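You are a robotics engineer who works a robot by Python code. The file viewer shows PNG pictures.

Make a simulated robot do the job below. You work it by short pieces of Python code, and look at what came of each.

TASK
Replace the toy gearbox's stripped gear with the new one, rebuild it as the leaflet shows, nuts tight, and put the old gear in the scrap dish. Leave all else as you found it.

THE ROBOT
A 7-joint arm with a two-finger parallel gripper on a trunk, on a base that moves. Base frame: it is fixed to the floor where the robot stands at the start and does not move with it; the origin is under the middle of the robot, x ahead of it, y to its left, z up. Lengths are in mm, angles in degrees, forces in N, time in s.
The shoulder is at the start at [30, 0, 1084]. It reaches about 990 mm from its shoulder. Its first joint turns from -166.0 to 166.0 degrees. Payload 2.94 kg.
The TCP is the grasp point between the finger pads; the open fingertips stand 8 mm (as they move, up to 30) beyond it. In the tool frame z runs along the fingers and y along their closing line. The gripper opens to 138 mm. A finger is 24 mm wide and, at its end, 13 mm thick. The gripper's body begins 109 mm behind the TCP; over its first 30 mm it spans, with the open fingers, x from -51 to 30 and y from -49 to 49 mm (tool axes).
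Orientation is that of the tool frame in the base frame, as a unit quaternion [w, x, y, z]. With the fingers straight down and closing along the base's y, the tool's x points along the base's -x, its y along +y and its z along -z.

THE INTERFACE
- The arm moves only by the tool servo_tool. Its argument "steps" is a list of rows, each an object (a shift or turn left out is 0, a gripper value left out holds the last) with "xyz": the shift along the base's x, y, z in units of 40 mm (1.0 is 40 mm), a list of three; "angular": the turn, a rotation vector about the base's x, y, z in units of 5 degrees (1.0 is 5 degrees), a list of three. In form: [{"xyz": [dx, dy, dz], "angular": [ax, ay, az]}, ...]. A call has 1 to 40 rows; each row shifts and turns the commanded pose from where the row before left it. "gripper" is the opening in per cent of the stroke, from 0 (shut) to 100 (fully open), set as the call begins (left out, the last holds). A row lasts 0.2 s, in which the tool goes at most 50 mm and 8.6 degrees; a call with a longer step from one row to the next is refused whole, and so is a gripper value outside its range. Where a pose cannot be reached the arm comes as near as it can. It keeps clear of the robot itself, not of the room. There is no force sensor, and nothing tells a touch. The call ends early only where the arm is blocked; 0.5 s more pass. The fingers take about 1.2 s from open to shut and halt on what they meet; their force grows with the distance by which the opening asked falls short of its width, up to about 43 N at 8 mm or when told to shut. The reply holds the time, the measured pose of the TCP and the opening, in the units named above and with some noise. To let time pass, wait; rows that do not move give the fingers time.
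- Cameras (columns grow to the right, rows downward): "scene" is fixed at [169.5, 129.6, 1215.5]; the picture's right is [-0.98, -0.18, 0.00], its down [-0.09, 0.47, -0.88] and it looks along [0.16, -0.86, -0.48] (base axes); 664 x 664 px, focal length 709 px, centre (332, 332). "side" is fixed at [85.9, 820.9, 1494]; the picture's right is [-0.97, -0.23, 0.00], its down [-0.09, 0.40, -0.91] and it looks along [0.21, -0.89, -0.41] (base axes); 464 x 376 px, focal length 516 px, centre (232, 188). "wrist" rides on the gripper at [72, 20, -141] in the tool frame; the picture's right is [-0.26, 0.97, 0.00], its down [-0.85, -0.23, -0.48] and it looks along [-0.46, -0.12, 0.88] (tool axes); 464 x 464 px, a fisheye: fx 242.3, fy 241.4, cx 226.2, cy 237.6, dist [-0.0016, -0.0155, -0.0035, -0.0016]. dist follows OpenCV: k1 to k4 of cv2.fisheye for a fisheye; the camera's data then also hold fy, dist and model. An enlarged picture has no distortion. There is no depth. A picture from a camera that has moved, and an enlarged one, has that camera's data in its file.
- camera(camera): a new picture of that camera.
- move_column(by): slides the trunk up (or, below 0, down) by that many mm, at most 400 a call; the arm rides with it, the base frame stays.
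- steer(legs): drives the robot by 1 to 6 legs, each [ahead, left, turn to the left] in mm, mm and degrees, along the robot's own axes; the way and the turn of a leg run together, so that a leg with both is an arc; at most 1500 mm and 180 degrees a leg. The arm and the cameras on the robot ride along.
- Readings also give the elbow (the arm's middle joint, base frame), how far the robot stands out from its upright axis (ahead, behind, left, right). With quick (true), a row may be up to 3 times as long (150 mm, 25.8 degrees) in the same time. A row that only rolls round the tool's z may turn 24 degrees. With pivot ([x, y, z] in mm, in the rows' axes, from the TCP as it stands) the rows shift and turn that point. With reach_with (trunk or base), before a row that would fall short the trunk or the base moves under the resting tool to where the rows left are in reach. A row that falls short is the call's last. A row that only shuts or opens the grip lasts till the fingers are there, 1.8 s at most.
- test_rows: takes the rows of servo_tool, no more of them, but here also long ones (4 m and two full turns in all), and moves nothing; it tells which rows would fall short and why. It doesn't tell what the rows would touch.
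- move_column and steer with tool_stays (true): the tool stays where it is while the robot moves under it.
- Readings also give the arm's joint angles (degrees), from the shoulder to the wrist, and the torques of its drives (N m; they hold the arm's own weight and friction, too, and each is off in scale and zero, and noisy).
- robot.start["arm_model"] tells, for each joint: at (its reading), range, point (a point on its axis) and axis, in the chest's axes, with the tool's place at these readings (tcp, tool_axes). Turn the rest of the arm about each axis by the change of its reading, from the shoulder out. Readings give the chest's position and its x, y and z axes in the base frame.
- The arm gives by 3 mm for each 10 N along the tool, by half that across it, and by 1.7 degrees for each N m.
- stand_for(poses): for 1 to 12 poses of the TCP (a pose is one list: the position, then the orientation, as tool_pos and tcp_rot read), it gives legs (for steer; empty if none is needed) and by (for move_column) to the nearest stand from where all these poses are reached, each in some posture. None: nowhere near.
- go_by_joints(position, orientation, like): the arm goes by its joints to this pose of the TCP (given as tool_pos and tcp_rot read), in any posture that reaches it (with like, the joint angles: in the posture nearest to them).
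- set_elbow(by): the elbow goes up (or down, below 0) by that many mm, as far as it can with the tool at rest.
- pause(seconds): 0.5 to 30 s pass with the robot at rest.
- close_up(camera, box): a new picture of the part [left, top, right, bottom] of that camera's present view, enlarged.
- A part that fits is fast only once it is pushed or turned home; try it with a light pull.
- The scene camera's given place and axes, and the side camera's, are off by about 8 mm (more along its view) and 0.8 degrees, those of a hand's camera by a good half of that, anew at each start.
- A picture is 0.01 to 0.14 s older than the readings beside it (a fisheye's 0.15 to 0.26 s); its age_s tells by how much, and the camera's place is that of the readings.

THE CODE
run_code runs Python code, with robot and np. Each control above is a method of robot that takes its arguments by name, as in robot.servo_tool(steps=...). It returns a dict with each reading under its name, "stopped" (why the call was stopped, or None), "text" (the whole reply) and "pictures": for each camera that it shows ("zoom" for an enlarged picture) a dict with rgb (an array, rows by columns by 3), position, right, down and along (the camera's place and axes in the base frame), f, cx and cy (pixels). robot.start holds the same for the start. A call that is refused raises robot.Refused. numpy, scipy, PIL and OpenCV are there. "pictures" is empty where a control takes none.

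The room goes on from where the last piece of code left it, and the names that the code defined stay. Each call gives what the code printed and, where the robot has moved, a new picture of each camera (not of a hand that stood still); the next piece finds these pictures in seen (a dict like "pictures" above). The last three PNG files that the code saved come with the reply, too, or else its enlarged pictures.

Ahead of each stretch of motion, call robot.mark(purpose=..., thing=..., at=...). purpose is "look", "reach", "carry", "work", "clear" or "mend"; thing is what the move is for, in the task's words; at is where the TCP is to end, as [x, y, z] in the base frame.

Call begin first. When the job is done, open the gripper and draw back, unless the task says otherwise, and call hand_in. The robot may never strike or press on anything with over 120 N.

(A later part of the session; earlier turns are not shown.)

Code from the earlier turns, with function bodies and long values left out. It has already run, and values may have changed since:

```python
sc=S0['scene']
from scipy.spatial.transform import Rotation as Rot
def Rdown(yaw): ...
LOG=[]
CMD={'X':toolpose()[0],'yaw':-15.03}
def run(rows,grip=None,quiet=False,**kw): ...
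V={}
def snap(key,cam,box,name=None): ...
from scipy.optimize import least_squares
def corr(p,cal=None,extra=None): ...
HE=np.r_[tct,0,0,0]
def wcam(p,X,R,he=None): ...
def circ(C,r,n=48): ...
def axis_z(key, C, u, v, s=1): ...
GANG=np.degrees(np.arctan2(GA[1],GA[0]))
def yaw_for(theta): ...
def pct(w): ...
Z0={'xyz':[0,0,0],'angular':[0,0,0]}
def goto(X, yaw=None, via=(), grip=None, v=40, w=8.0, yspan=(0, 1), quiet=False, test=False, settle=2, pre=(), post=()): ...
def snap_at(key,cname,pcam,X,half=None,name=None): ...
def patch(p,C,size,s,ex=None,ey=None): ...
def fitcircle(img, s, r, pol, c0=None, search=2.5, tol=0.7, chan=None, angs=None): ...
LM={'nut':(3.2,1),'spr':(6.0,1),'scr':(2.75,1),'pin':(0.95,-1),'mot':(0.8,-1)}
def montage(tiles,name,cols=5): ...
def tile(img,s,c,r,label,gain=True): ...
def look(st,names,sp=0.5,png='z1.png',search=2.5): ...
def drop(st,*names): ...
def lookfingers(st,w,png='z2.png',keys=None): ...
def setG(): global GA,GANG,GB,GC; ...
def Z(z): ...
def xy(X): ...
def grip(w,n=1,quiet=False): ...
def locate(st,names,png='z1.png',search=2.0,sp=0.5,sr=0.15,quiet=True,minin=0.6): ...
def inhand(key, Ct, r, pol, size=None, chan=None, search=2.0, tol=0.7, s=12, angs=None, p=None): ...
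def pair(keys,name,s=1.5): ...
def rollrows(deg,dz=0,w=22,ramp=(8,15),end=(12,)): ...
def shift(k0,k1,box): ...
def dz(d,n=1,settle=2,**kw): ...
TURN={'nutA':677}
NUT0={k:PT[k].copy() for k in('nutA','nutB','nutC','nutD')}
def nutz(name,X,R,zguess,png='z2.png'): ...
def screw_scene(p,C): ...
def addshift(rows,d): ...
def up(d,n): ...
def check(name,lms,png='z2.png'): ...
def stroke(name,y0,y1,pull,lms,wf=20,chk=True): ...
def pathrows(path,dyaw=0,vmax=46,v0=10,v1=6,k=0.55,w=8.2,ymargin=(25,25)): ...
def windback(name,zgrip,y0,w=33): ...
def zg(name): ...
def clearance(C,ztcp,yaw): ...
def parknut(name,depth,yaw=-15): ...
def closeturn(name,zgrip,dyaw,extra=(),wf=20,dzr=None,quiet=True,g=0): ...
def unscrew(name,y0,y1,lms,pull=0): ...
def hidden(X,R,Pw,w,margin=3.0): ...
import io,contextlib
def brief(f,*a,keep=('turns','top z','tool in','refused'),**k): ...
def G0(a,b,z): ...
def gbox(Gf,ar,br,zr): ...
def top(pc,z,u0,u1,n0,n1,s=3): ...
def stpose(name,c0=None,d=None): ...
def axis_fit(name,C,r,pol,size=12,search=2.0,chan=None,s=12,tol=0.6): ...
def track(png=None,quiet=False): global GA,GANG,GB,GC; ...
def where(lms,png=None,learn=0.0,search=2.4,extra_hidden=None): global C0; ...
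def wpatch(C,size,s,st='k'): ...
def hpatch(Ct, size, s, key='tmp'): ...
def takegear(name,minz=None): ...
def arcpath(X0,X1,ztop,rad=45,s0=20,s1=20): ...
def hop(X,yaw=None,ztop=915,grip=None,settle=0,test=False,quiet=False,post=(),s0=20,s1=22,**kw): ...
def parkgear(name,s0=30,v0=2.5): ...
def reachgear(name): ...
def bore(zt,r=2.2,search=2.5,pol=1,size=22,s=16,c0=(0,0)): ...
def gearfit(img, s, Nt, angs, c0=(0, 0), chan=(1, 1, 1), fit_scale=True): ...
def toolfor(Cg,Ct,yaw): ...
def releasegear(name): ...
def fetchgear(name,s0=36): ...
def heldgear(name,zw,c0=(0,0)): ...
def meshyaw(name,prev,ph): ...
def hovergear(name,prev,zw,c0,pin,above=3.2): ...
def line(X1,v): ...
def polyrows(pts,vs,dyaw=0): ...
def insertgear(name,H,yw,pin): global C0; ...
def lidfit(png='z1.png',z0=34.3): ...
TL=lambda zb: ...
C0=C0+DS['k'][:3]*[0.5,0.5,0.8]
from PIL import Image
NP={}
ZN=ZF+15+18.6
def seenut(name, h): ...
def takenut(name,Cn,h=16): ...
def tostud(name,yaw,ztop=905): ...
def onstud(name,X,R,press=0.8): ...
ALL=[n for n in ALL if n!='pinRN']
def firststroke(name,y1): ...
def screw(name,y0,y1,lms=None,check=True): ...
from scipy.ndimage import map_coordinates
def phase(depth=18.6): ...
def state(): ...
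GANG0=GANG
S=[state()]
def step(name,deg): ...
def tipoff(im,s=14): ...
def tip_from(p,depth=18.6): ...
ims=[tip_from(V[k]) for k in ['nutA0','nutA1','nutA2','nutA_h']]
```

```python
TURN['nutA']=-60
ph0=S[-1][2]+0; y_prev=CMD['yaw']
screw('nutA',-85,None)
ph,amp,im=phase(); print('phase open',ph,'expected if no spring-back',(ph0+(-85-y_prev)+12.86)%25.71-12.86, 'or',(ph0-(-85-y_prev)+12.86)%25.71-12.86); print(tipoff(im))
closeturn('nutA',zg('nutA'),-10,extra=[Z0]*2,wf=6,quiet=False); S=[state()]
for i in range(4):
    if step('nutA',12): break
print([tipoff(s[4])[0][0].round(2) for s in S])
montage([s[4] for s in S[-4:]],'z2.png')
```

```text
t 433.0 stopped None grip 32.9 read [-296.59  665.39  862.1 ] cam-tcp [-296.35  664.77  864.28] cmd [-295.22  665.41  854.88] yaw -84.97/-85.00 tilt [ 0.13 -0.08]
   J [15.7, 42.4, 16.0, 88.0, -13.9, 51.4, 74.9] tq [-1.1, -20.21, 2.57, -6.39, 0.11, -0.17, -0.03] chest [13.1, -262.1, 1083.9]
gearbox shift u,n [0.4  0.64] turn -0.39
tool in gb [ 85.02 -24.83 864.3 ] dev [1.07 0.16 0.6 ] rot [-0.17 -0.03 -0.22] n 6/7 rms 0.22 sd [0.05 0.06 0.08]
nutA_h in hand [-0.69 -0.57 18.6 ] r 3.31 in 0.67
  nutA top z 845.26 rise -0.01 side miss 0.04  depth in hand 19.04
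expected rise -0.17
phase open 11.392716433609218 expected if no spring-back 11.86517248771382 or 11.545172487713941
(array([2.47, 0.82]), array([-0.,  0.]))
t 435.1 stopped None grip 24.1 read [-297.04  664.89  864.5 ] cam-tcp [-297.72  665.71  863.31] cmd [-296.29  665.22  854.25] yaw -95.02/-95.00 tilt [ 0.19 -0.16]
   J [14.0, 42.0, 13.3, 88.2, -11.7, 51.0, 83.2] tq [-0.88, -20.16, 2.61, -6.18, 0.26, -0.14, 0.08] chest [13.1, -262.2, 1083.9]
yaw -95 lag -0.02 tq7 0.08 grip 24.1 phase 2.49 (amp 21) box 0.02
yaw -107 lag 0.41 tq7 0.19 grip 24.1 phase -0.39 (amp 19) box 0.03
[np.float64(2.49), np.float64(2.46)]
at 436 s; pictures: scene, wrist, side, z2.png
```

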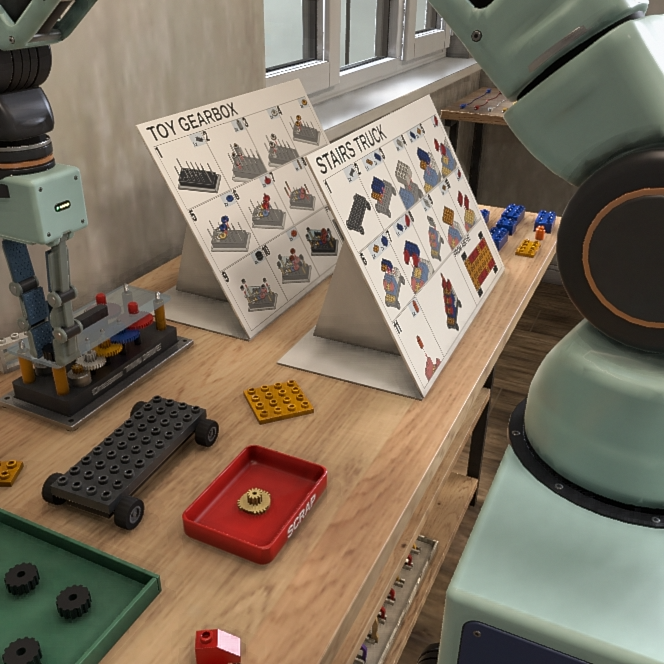

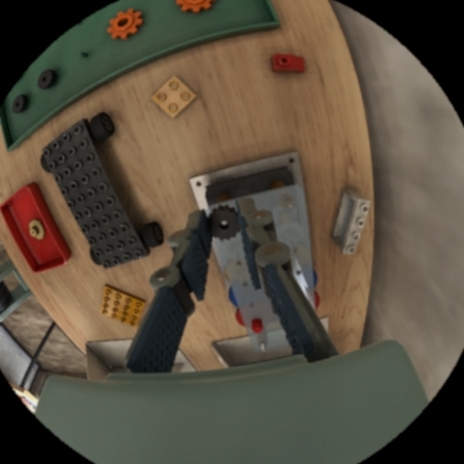

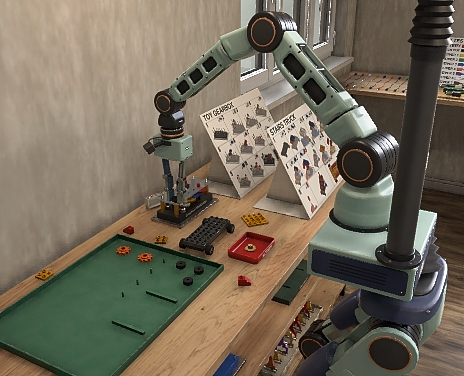

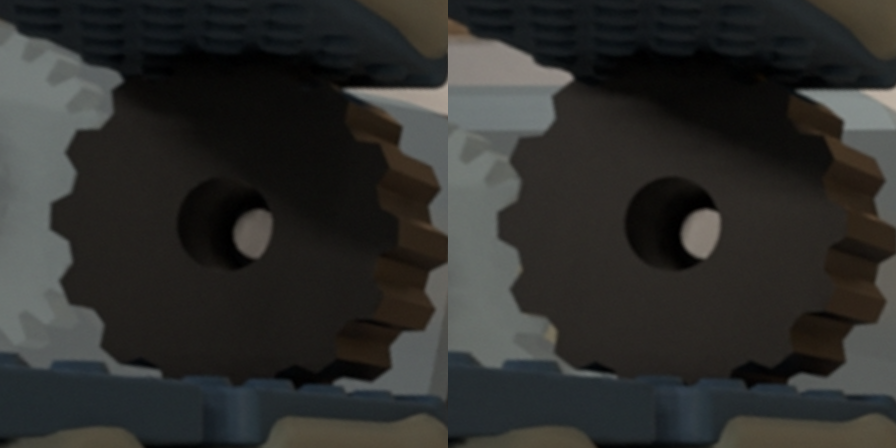

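```python
for i in range(3):
    step('nutA',10); s=S[-1]; slip=-((s[2]-S[-2][2]+20)%25.71-20); print('   slip %.1f of 10'%slip, LOG[-1][7])
    if slip>7 or abs(s[3])>0.15: break
print([tipoff(s[4])[0][0].round(2) for s in S])
montage([s[4] for s in S[-4:]],'z2.png')
```

```text
yaw -117 lag 0.35 tq7 0.15 grip 24.1 phase -1.12 (amp 19) box 0.01
   slip 0.7 of 10 [-0.3, -20.4, 1.86, -6.7, 0.33, 0.05, 0.15]
yaw -127 lag 0.08 tq7 0.09 grip 24.1 phase -10.44 (amp 18) box 0.01
   slip 9.3 of 10 [-0.21, -20.69, 1.61, -5.93, 0.28, -0.21, 0.09]
[np.float64(2.49), np.float64(2.46), np.float64(2.44), np.float64(2.54)]
at 438 s; pictures: scene, wrist, side, z2.png
```

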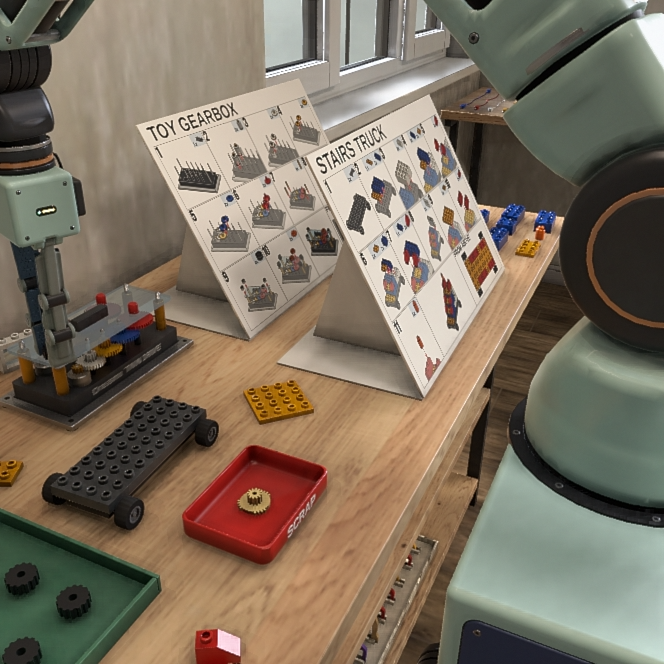

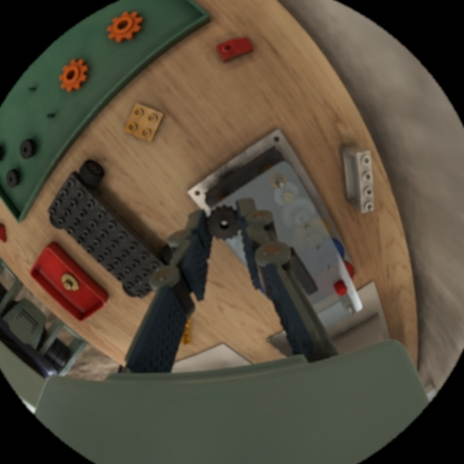

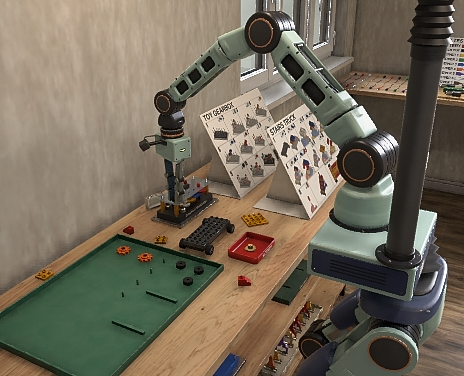

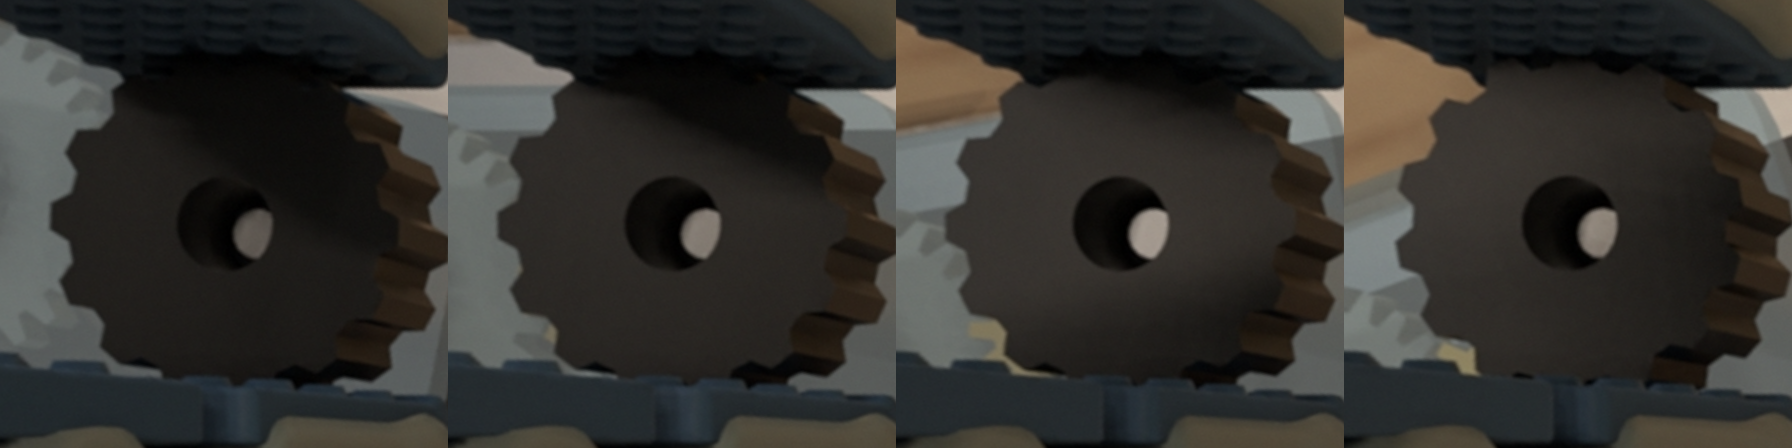

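```python
def release(name,w=33):
    robot.mark(purpose='clear',thing='nut' if name[:3]=='nut' else 'sprocket',at=(CMD['X']+C0+Z(20)).tolist()); grip(w,1,quiet=True)
def tonut(name,yaw):
    robot.mark(purpose='reach',thing='nut',at=(xy(NP[name])+Z(ZN)).tolist())
    hop(xy(NP[name])+Z(ZN+16),yaw,ztop=905,settle=2)
    return seenut(name,16)
release('nutA'); Cn=tonut('nutB',-30)
track()
p=snap('sA2','scene',[0,310,111,421]); montage([Image.fromarray(V['sA']['rgb']),Image.fromarray(p['rgb'])],'z1.png',2)
```

```text
t 442.3 stopped None grip 33.1 read [-44.7  462.84 810.5 ] cam-tcp [-45.59 462.45 812.01] cmd [-44.29 464.16 802.93] yaw -30.03/-30.00 tilt [-0.3  -0.19]
   J [-8.2, 33.4, 25.7, 121.1, -27.6, 31.4, 69.2] tq [-0.26, -16.22, 3.37, -3.84, 0.02, -0.2, 0.0] chest [13.0, -262.1, 1084.2]
nutB_p in hand [-0.34  0.51 34.6 ] r 3.35 in 0.85
expected [ 0.   0.  34.6]
track: screws hidden, kept
at 442 s; pictures: scene, wrist, side, z2.png, z1.png
```

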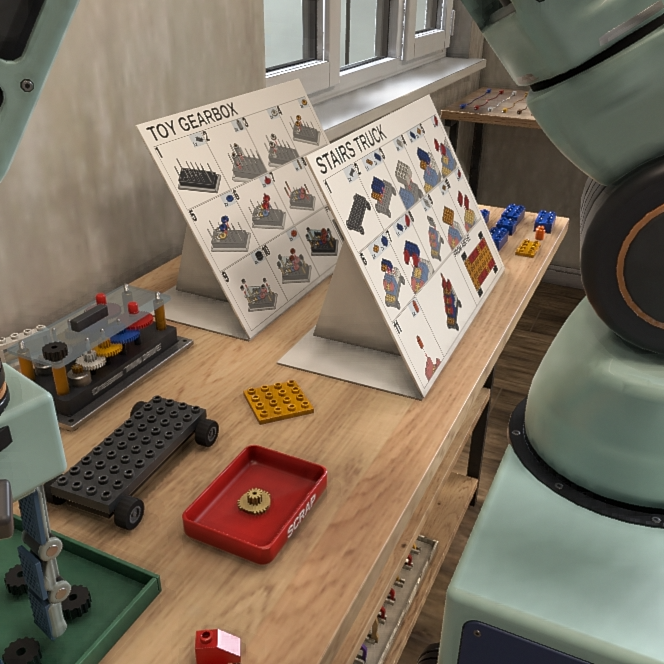

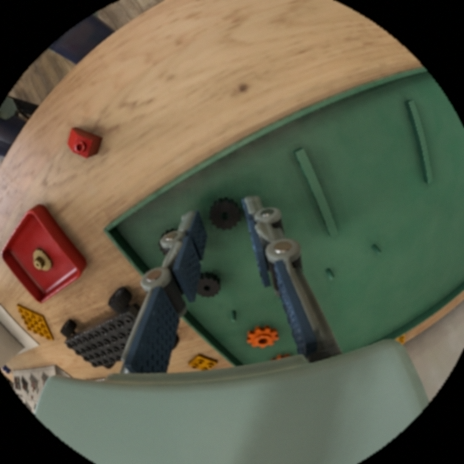

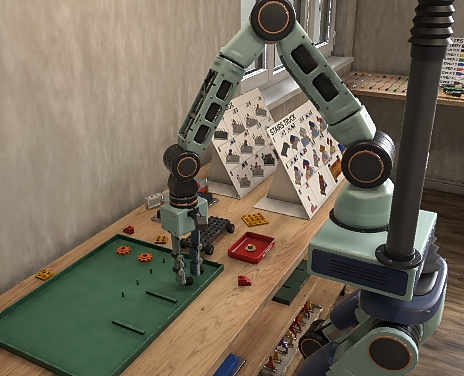

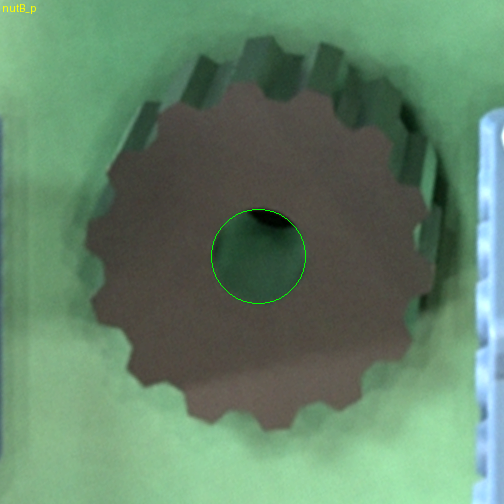

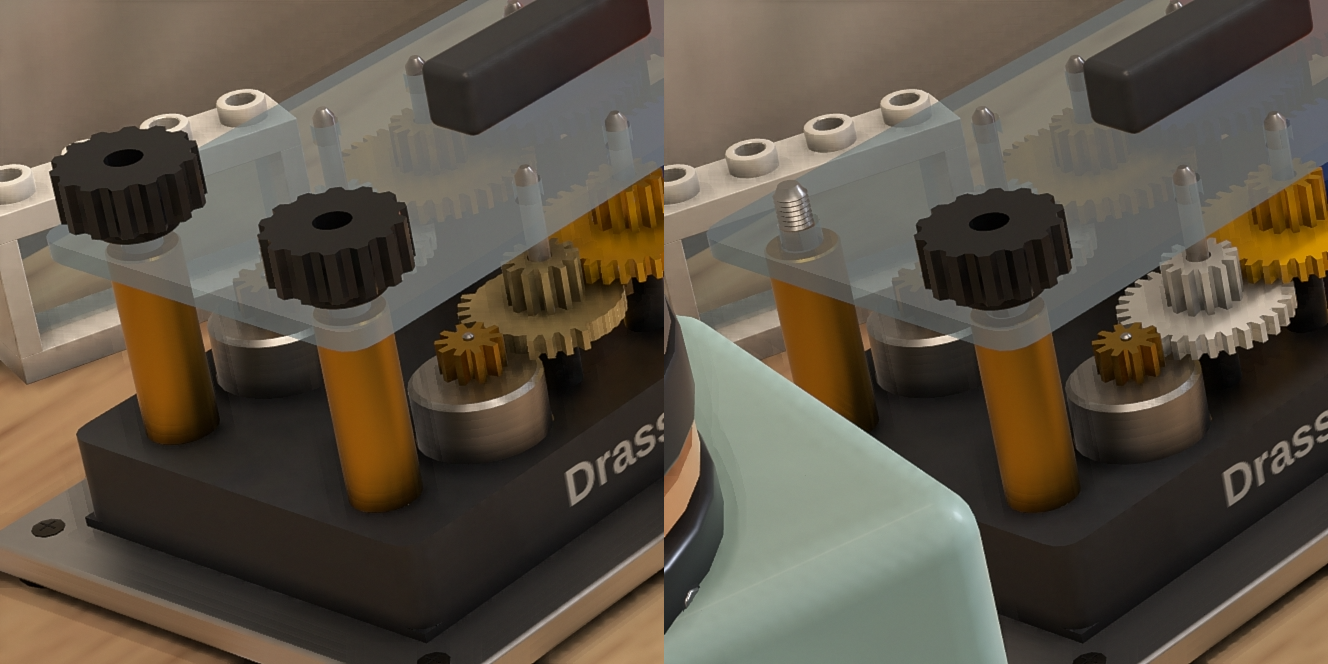

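```python
CH=takenut('nutB',Cn+[-0.3,0,0]); assert 23.5<LOG[-1][8]<25
X,R=tostud('nutB',65)
```

```text
t 444.5 stopped None grip 24.5 read [-45.64 464.33 794.7 ] cam-tcp [-46.91 462.7  795.47] cmd [-43.96 464.91 786.93] yaw -30.07/-30.00 tilt [-0.29 -0.03]
   J [-8.6, 35.9, 25.2, 120.8, -30.5, 29.8, 71.5] tq [-0.75, -16.15, 3.83, -3.37, 0.13, -0.15, -0.06] chest [13.4, -262.1, 1083.9]
nutB_g in hand [ 1.12 -0.03 18.6 ] r 3.33 in 0.75
t 448.4 stopped None grip 24.5 read [-297.85  715.34  875.7 ] cam-tcp [-299.12  714.89  875.1 ] cmd [-295.92  715.36  867.28] yaw 64.98/65.00 tilt [0.11 0.01]
   J [30.4, 56.6, 46.9, 73.8, -41.4, 66.6, -60.7] tq [-0.37, -21.55, 7.31, -5.76, 0.11, -0.05, -0.08] chest [13.5, -262.1, 1083.4]
gearbox shift u,n [0.4  0.63] turn -0.36
tool in gb [ 83.94  24.67 876.11] dev [-1.11 -0.49 -0.59] rot [-0.06  0.32 -0.07] n 9/13 rms 0.23 sd [0.05 0.04 0.08]
C0 [-0.2  -1.46  8.95]
nutB_g in hand [ 1.12  0.03 18.6 ] r 3.34 in 0.67
nut top in gb [ 82.95  24.49 857.5 ] stud [ 83.94  25.01 845.23]
at 448 s; pictures: scene, wrist, side, z2.png, z1.png
```

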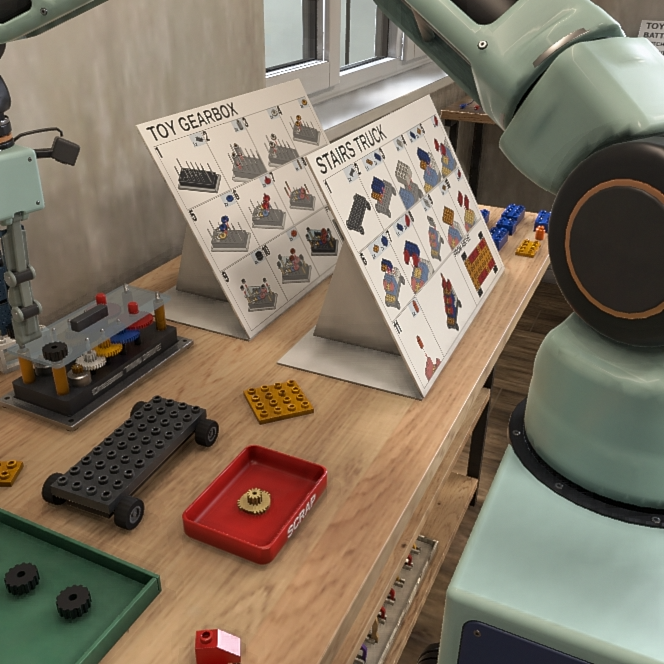

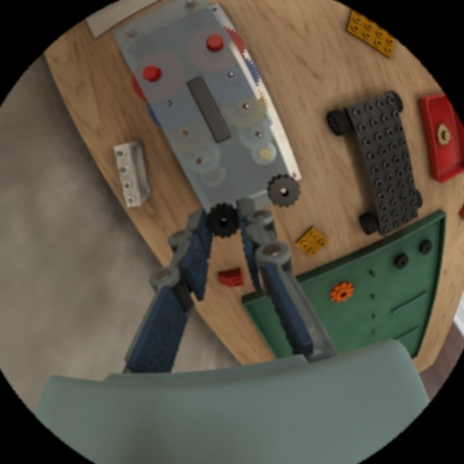

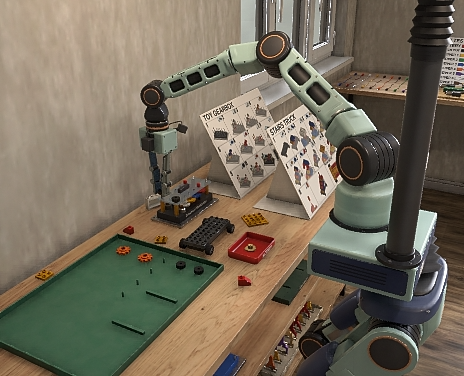

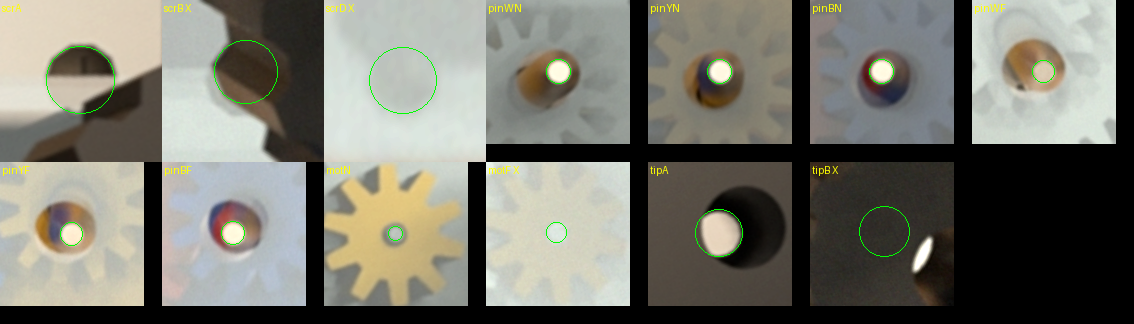

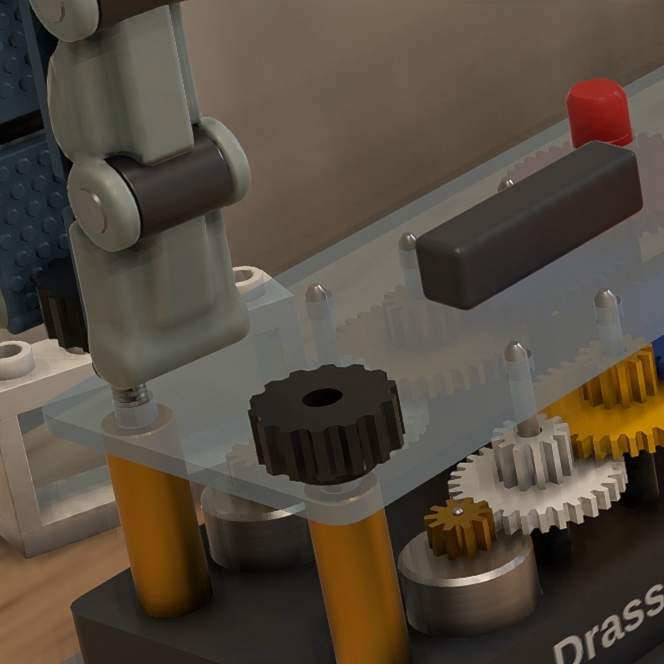

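```python
print(LM)
ALL=[n for n in ALL if n not in('tipA','tipB')]+['nutA']
CH=np.array([1.42,0,17.9])
X,R=onstud('nutB',X,R)
z=nutz('nutB',X,R,X[2]-CH[2]); track()
snap_at('g','scene',corr(sc),NUT0['nutB'],name='z1.png');
```

```text
{'nut': (3.2, 1), 'spr': (6.0, 1), 'scr': (2.75, 1), 'pin': (0.95, -1), 'mot': (0.55, -1), 'top': (1.7, 0), 'new': (2.2, 1), 'tip': (1.83, 0), 'red': (4.75, 0)}
t 450.1 stopped None grip 24.5 read [-296.61  715.32  867.3 ] cam-tcp [-298.41  716.68  868.21] cmd [-294.63  715.92  857.51] yaw 64.79/65.00 tilt [0.08 0.04]
   J [30.1, 57.3, 46.4, 73.8, -41.7, 65.9, -60.5] tq [-0.33, -20.29, 6.63, -4.74, 0.17, -0.1, -0.11] chest [13.3, -262.1, 1083.4]
tool in gb [ 84.96  25.16 867.65] dev [-0.5  -0.15  1.19] rot [ 0.02  0.32 -0.11] n 9/12 rms 0.17 sd [0.04 0.03 0.08]
nut top in gb [ 83.66  24.93 849.75]
nutB_h in hand [ 1.4   0.09 17.89] r 3.32 in 1.00
  nutB top z 849.15 rise 3.92 side miss 0.04  depth in hand 18.50
gearbox shift u,n [0.41 0.63] turn -0.37
at 450 s; pictures: scene, wrist, side, z2.png, z1.png
```

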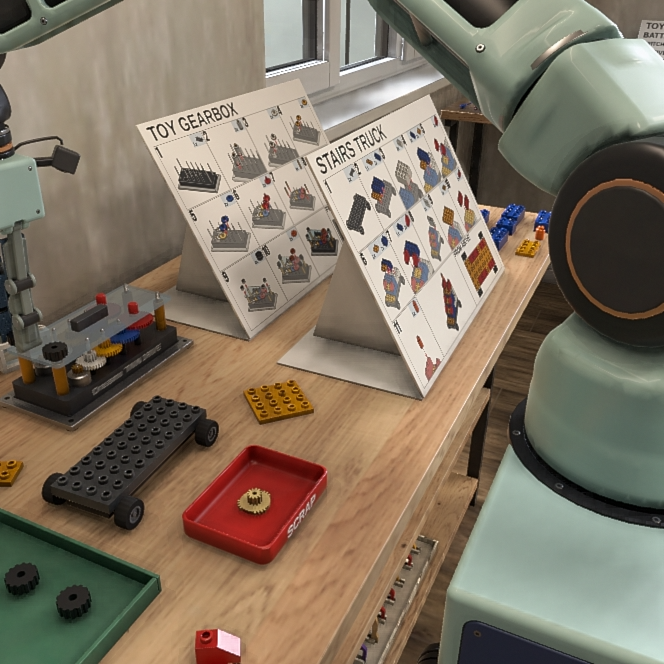

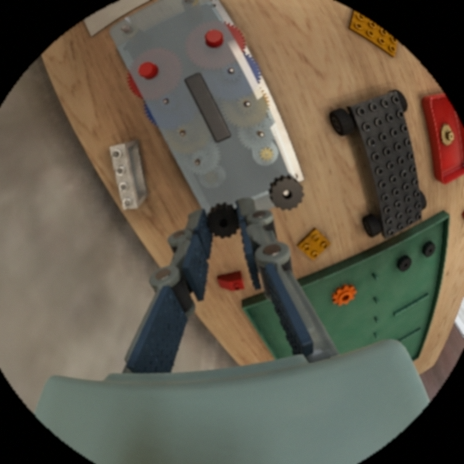

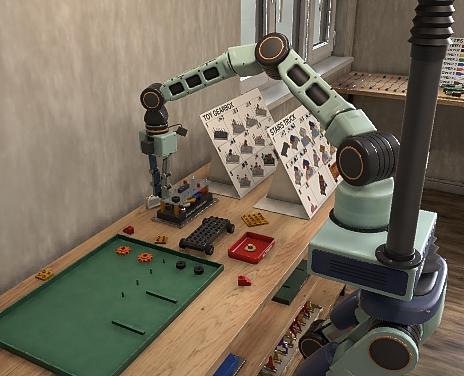

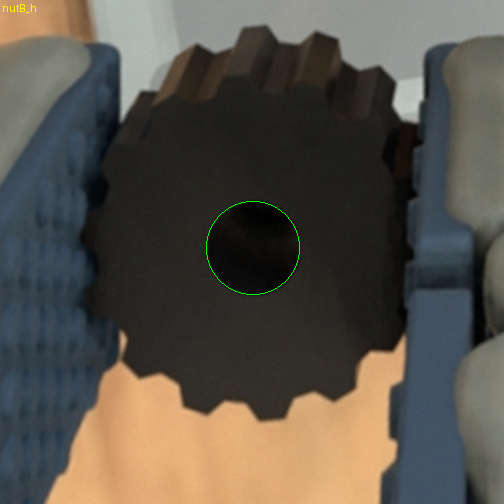

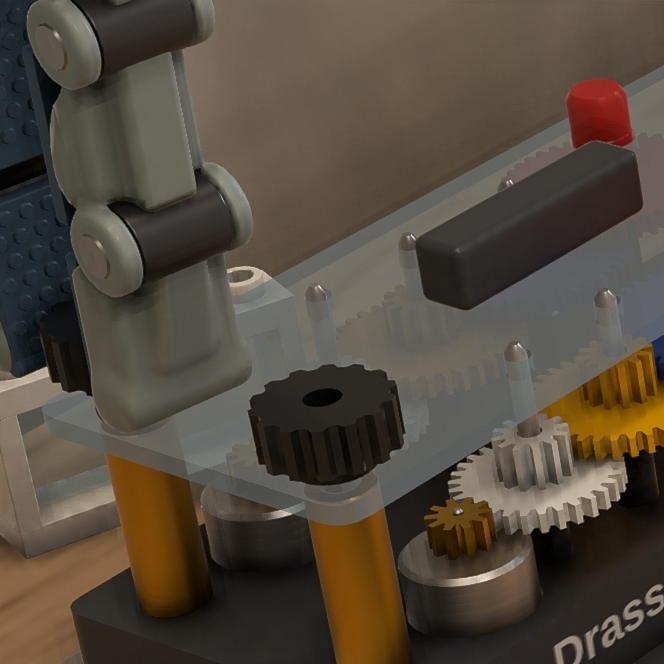

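```python
CH=np.array([1.2,0.05,18.3])
K=('turns','top z','tool in','refused','expected rise','gearbox')
brief(firststroke,'nutB',-188,keep=K)
for i in range(2): brief(screw,'nutB',180,-188,keep=K)
track(); snap_at('g','scene',corr(sc),NUT0['nutB'],name='z1.png');
```

```text
gearbox shift u,n [0.41 0.63] turn -0.36
tool in gb [ 84.62  25.91 866.78] dev [ 0.68  0.9  -0.35] rot [ 0.32 -0.03 -0.48] n 9/10 rms 0.50 sd [0.06 0.04 0.06]
  nutB top z 848.51 rise 3.27 side miss 0.06  depth in hand 18.28
expected rise 3.30
nutB turns left 2.27
gearbox shift u,n [0.41 0.62] turn -0.36
tool in gb [ 83.68  24.42 865.72] dev [-0.26 -0.6  -0.39] rot [ 0.09 -0.09 -0.79] n 7/10 rms 0.28 sd [0.06 0.04 0.06]
  nutB top z 847.86 rise 2.63 side miss 0.11  depth in hand 17.86
expected rise 2.27
nutB turns left 1.25
gearbox shift u,n [0.44 0.61] turn -0.36
at 474 s; pictures: scene, wrist, side, z1.png
```

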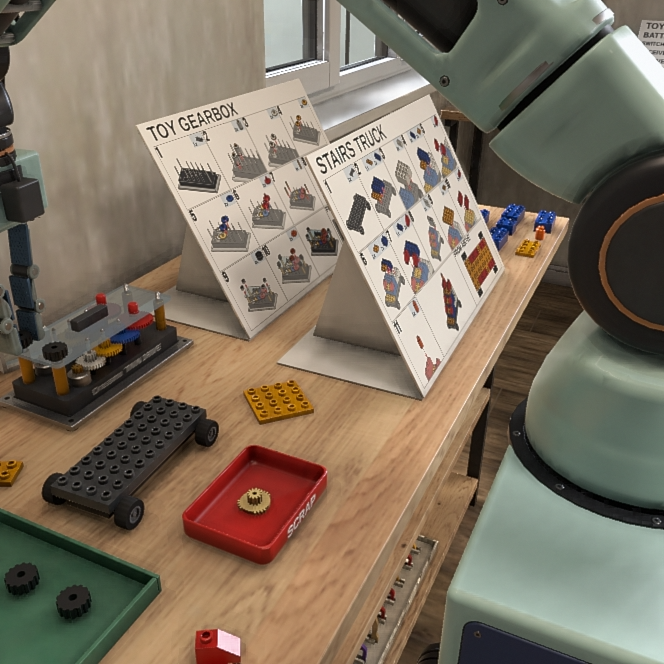

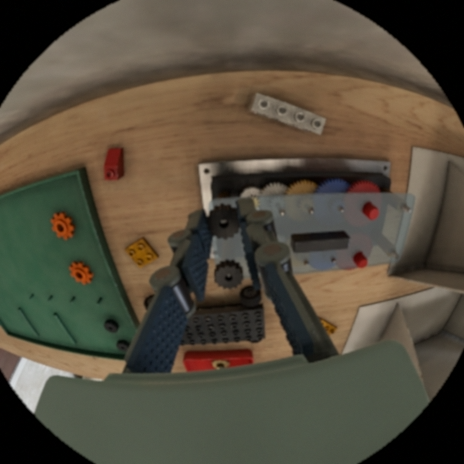

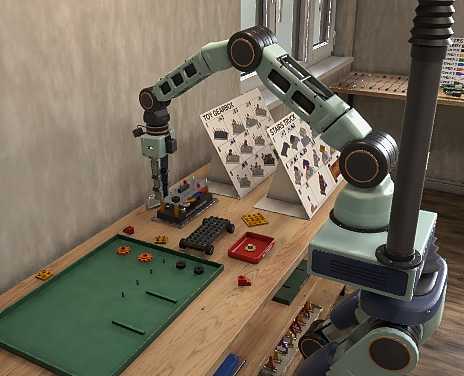

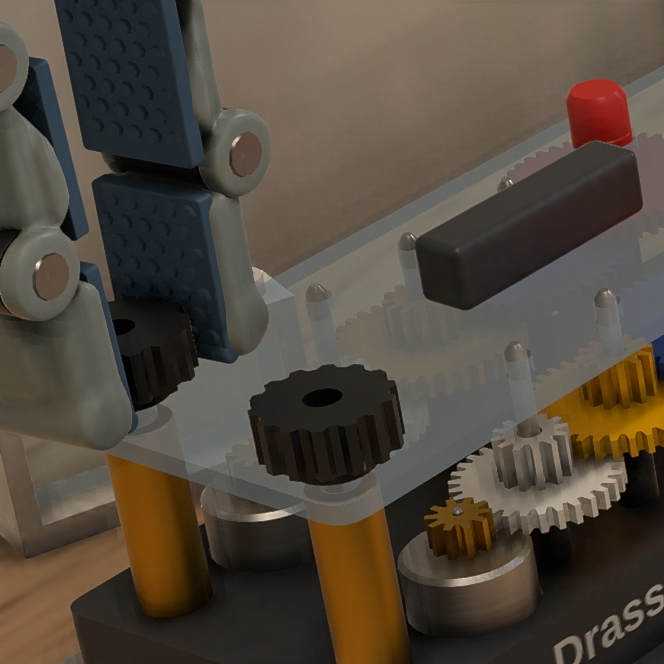

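```python
brief(screw,'nutB',180,-188,keep=K)
brief(screw,'nutB',180,None,keep=K)
def tighten(name,deg,fast=0):
    # one flowing stroke that slows down as the nut seats
    global S,GANG0
    GANG0=GANG; t0=TURN[name]; d=xy(NUT0[name])+Z(zg(name))-C0-CMD['X']; row={'xyz':(d/40).tolist(),'angular':[0,0,0]}
    if abs(d@Rdown(CMD['yaw']).apply([1,0,0]))>0.6 or abs(d[2])>1.2: run([row],quiet=True); pre=[Z0]
    else: pre=[row,Z0,Z0] if np.linalg.norm(d)>0.35 else [Z0]
    rows=(rollrows(-fast,-fast/360,w=20,ramp=(10,),end=(15,)) if fast else [])+rollrows(-(deg-fast),-(deg-fast)/360*0.8-0.2,w=12,ramp=(),end=(7,))
    with contextlib.redirect_stdout(io.StringIO()): run(pre+rows+[Z0]*2,grip=0)
    TURN[name]-=deg; S=[state()]; print('TURN',TURN[name],'tip',tipoff(S[-1][4])[0])
def slipstep(name,deg=10):
    step(name,deg); s=S[-1]; slip=-((s[2]-S[-2][2]+20)%25.71-20); print('   slip %.1f of %d'%(slip,deg),'tip',tipoff(s[4])[0]); return slip
tighten('nutB',310,fast=120)
slipstep('nutB')
montage([s[4] for s in S[-4:]],'z2.png')
```

```text
gearbox shift u,n [0.43 0.62] turn -0.36
tool in gb [ 84.43  25.14 864.41] dev [ 0.48  0.14 -0.68] rot [ 0.12 -0.05 -0.79] n 9/10 rms 0.58 sd [0.06 0.04 0.06]
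  nutB top z 846.79 rise 1.55 side miss 0.03  depth in hand 17.62
expected rise 1.25
nutB turns left 0.23
gearbox shift u,n [0.45 0.64] turn -0.35
tool in gb [ 83.68  25.2  863.13] dev [-0.24  0.2  -0.93] rot [-0.03 -0.06  0.02] n 7/10 rms 0.30 sd [0.06 0.04 0.06]
  nutB top z 845.78 rise 0.55 side miss 0.08  depth in hand 17.35
expected rise 0.23
yaw -130 lag -0.22 tq7 0.07 grip 24.4 phase -1.09 (amp 12) box -0.02
TURN -227.0000000000001 tip [2.41 0.8 ]
yaw -140 lag 0.10 tq7 0.11 grip 24.1 phase -10.93 (amp 13) box -0.01
   slip 9.8 of 10 tip [2.6  0.74]
at 496 s; pictures: scene, wrist, side, z2.png
```

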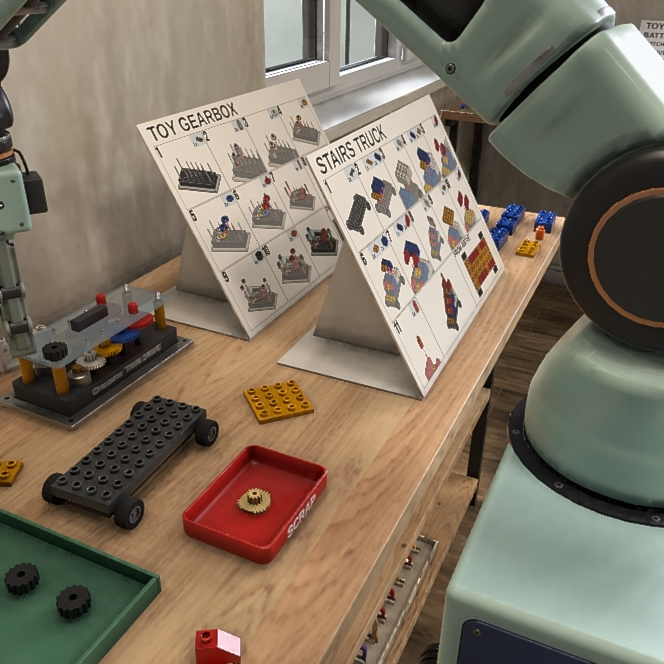

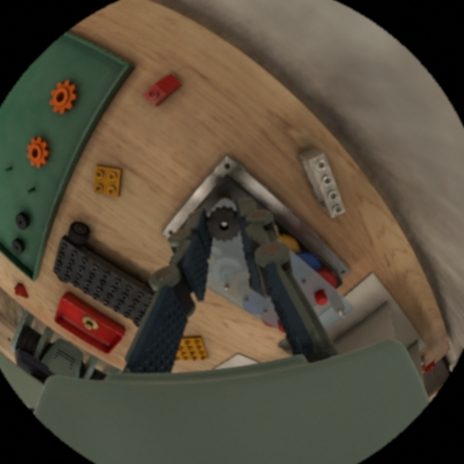

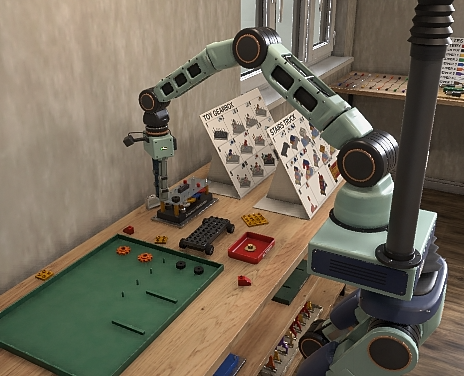

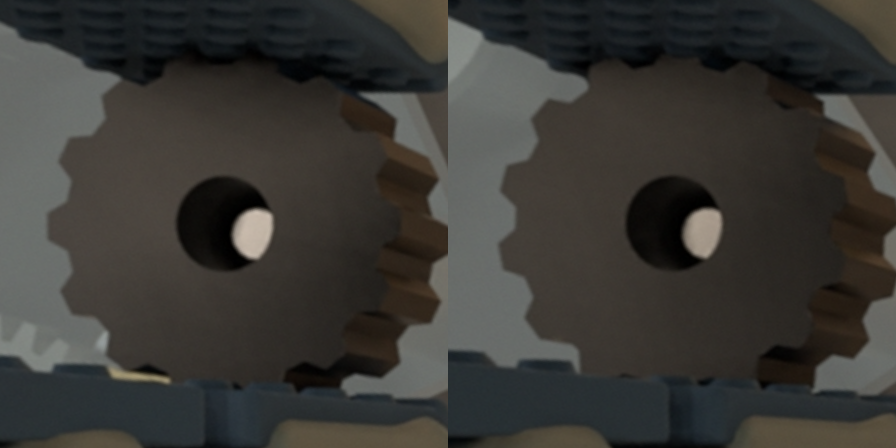

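```python
slipstep('nutB',18)
X,R=where(ALL,learn=0); nutz('nutB',X,R,X[2]-18.6,png=None)
montage([s[4] for s in S[-4:]],'z2.png')
```

```text
yaw -158 lag 0.17 tq7 0.13 grip 24.1 phase -3.24 (amp 16) box -0.01
   slip 18.0 of 18 tip [2.55 0.51]
tool in gb [ 83.93  24.91 861.74] dev [-0.   -0.1  -1.29] rot [ 0.24 -0.23  0.2 ] n 5/5 rms 0.61 sd [0.1  0.06 0.1 ]
nutB_h in hand [-0.57 -0.25 18.6 ] r 3.35 in 0.76
  nutB top z 844.81 rise -0.43 side miss 0.06  depth in hand 16.94
at 498 s; pictures: scene, wrist, side, z2.png
```

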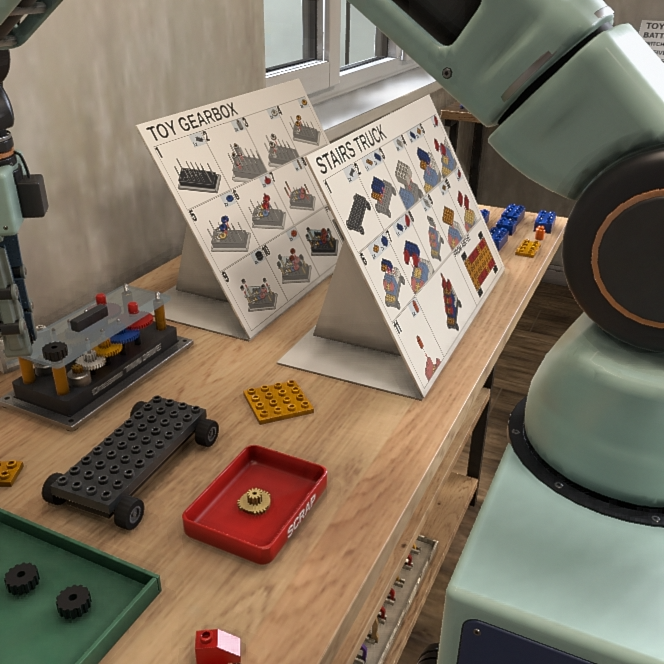

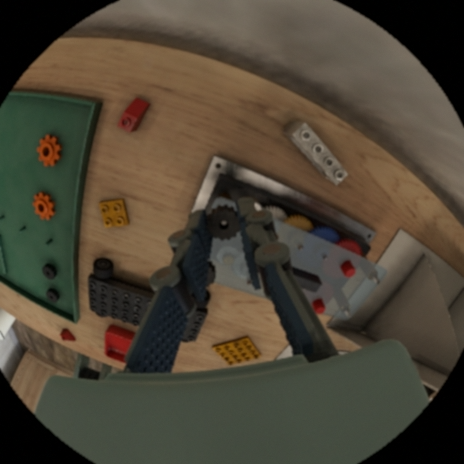

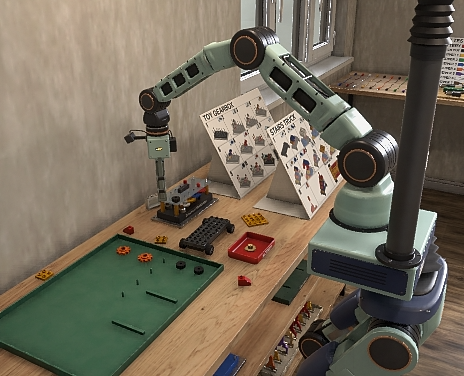

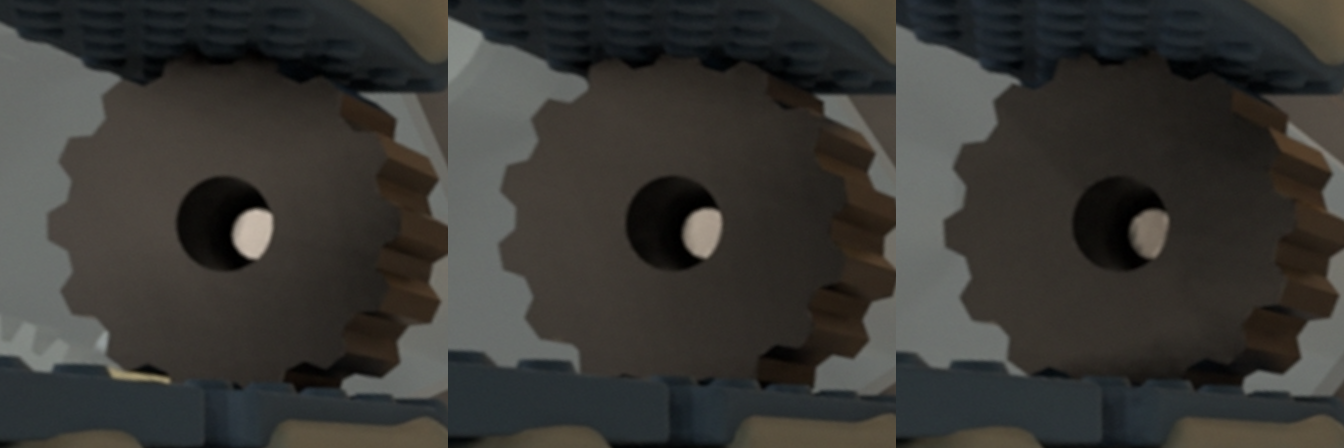

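```python
C0=C0+np.array([0,0,-1.0]); ALL=ALL+['nutB']
release('nutB'); Cn=tonut('nutC',-62)
p=snap('sA2','scene',[0,310,111,421]); montage([Image.fromarray(V['sA']['rgb']),Image.fromarray(p['rgb'])],'z1.png',2)
```

```text
t 502.8 stopped None grip 33.1 read [-97.28 518.32 811.7 ] cam-tcp [-96.77 517.03 811.96] cmd [-96.15 518.86 806.76] yaw -62.18/-62.00 tilt [ 0.24 -0.07]
   J [-2.1, 35.0, 22.2, 116.0, -23.7, 33.1, 87.9] tq [-0.57, -16.17, 3.09, -4.2, 0.1, -0.2, 0.0] chest [12.7, -262.3, 1084.6]
nutC_p in hand [ 0.95  0.58 34.6 ] r 3.30 in 0.97
expected [-0.  -0.  34.6]
at 503 s; pictures: scene, wrist, side, z2.png, z1.png
```

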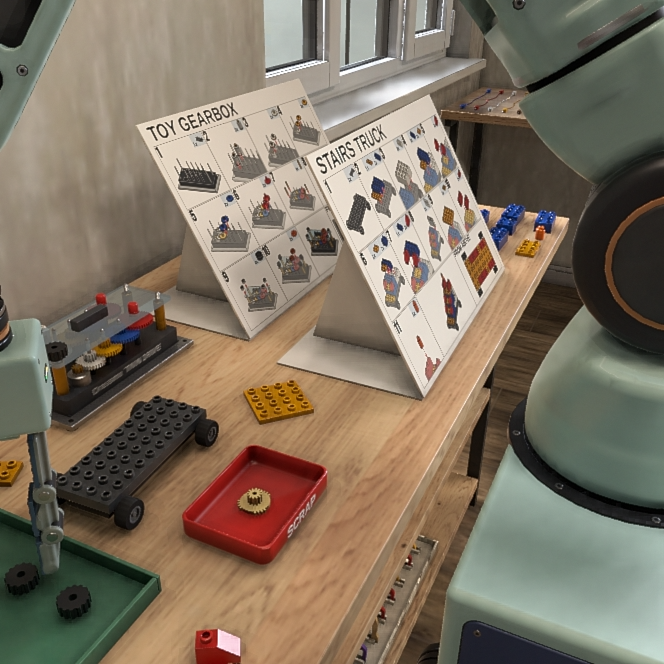

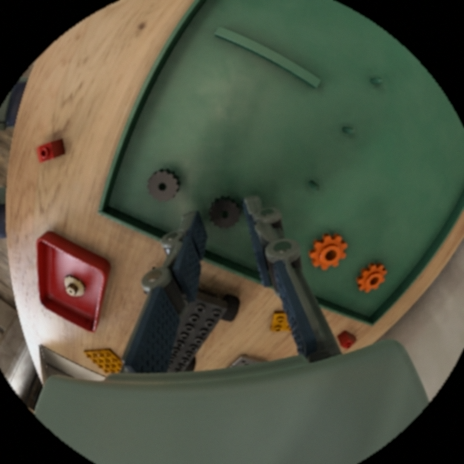

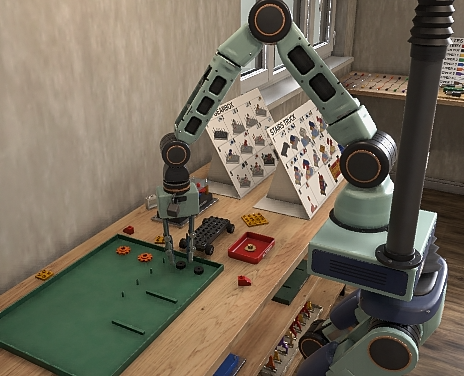

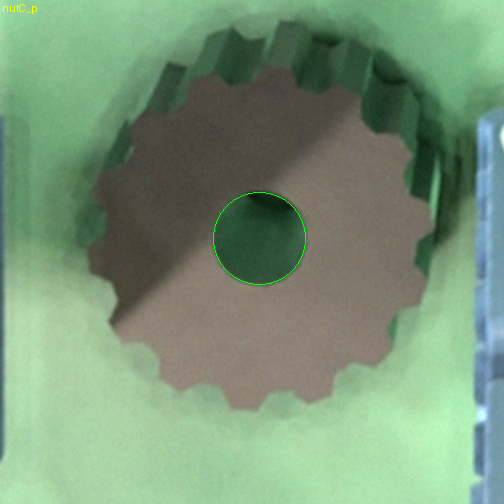

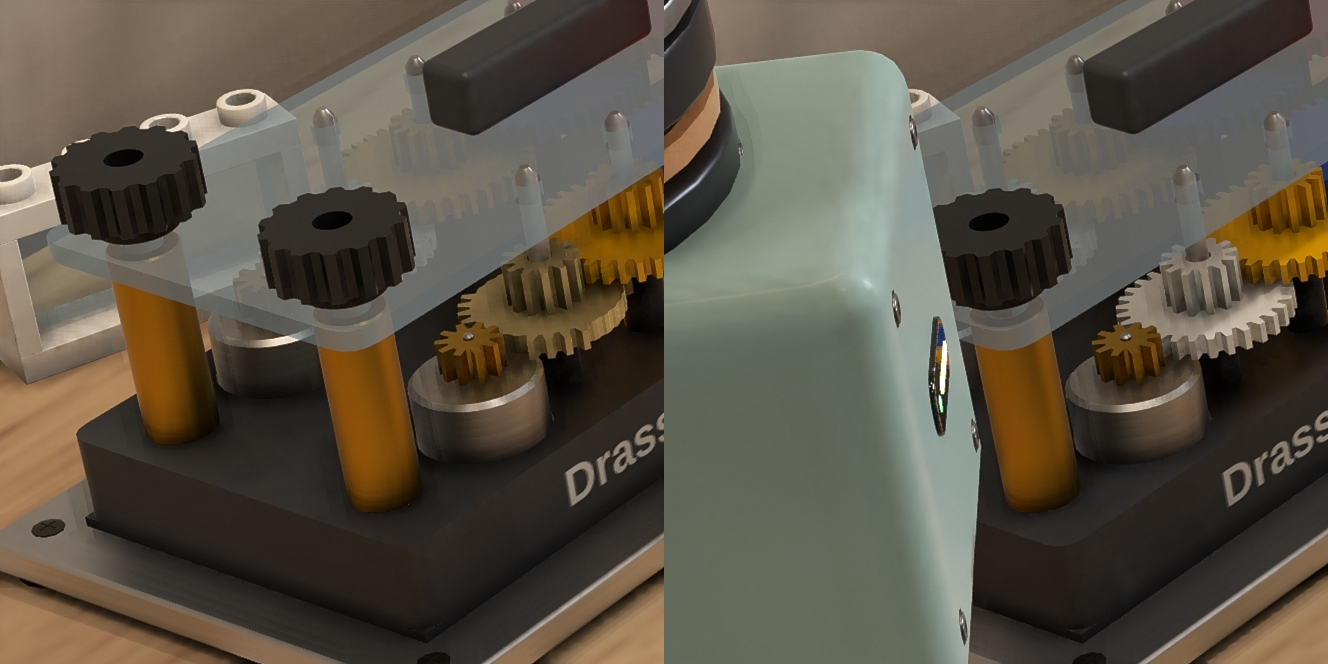

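```python
CH=takenut('nutC',Cn); assert 23.5<LOG[-1][8]<25
print([ (z,np.round(clearance(NUT0['nutC'],z,30),0).tolist()) for z in (864,877,890,905)])
X,R=tostud('nutC',30)
p=snap('sA2','scene',[0,310,111,421]); montage([Image.fromarray(V['sA']['rgb']),Image.fromarray(p['rgb'])],'z3.png',2)
for nm,b in dict(nutA=[310,205,360,235],spA=[325,335,385,360],nutB=[98,143,148,173],spB=[110,262,180,295]).items(): print(nm,shift('sA','sA2',b))
```

```text
t 504.9 stopped None grip 23.9 read [-96.54 519.15 797.5 ] cam-tcp [-95.32 517.71 797.26] cmd [-95.06 518.64 790.76] yaw -62.28/-62.00 tilt [0.18 0.07]
   J [-3.4, 37.1, 20.8, 115.8, -24.6, 31.3, 88.8] tq [-0.75, -16.2, 3.09, -4.14, 0.04, -0.1, 0.0] chest [12.6, -262.3, 1084.6]
nutC_g in hand [ 0.17  0.13 18.6 ] r 3.30 in 0.94
[(864, [94.0, 15.0, 74.0]), (877, [100.0, 20.0, 79.0]), (890, [106.0, 24.0, 85.0]), (905, [113.0, 30.0, 91.0])]
t 508.8 stopped None grip 23.9 read [-465.18  662.74  877.3 ] cam-tcp [-466.24  662.59  877.57] cmd [-463.86  662.72  871.1 ] yaw 29.86/30.00 tilt [-0.33 -0.07]
   J [45.6, 52.6, 41.4, 77.6, -36.2, 63.4, -44.0] tq [-0.53, -21.58, 6.68, -5.95, 0.13, 0.0, -0.03] chest [13.2, -261.0, 1084.4]
gearbox shift u,n [0.45 0.63] turn -0.36
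tool in gb [-84.33 -25.86 876.72] dev [-0.44 -1.06  0.02] rot [ 0.12  0.14 -0.18] n 6/7 rms 0.42 sd [0.12 0.08 0.12]
C0 [-0.3  -1.1   5.62]
nutC_g in hand [ 0.16  0.12 18.6 ] r 3.30 in 0.71
nut top in gb [-84.32 -26.09 858.12] stud [-83.94 -24.98 845.22]
nutA [-7.06  1.3   0.98]
spA [-6.38 -1.09  0.99]
nutB [-5.84  0.77  0.99]
spB [-3.47 -0.86  0.96]
at 509 s; pictures: scene, wrist, side, z2.png, z1.png, z3.png
```

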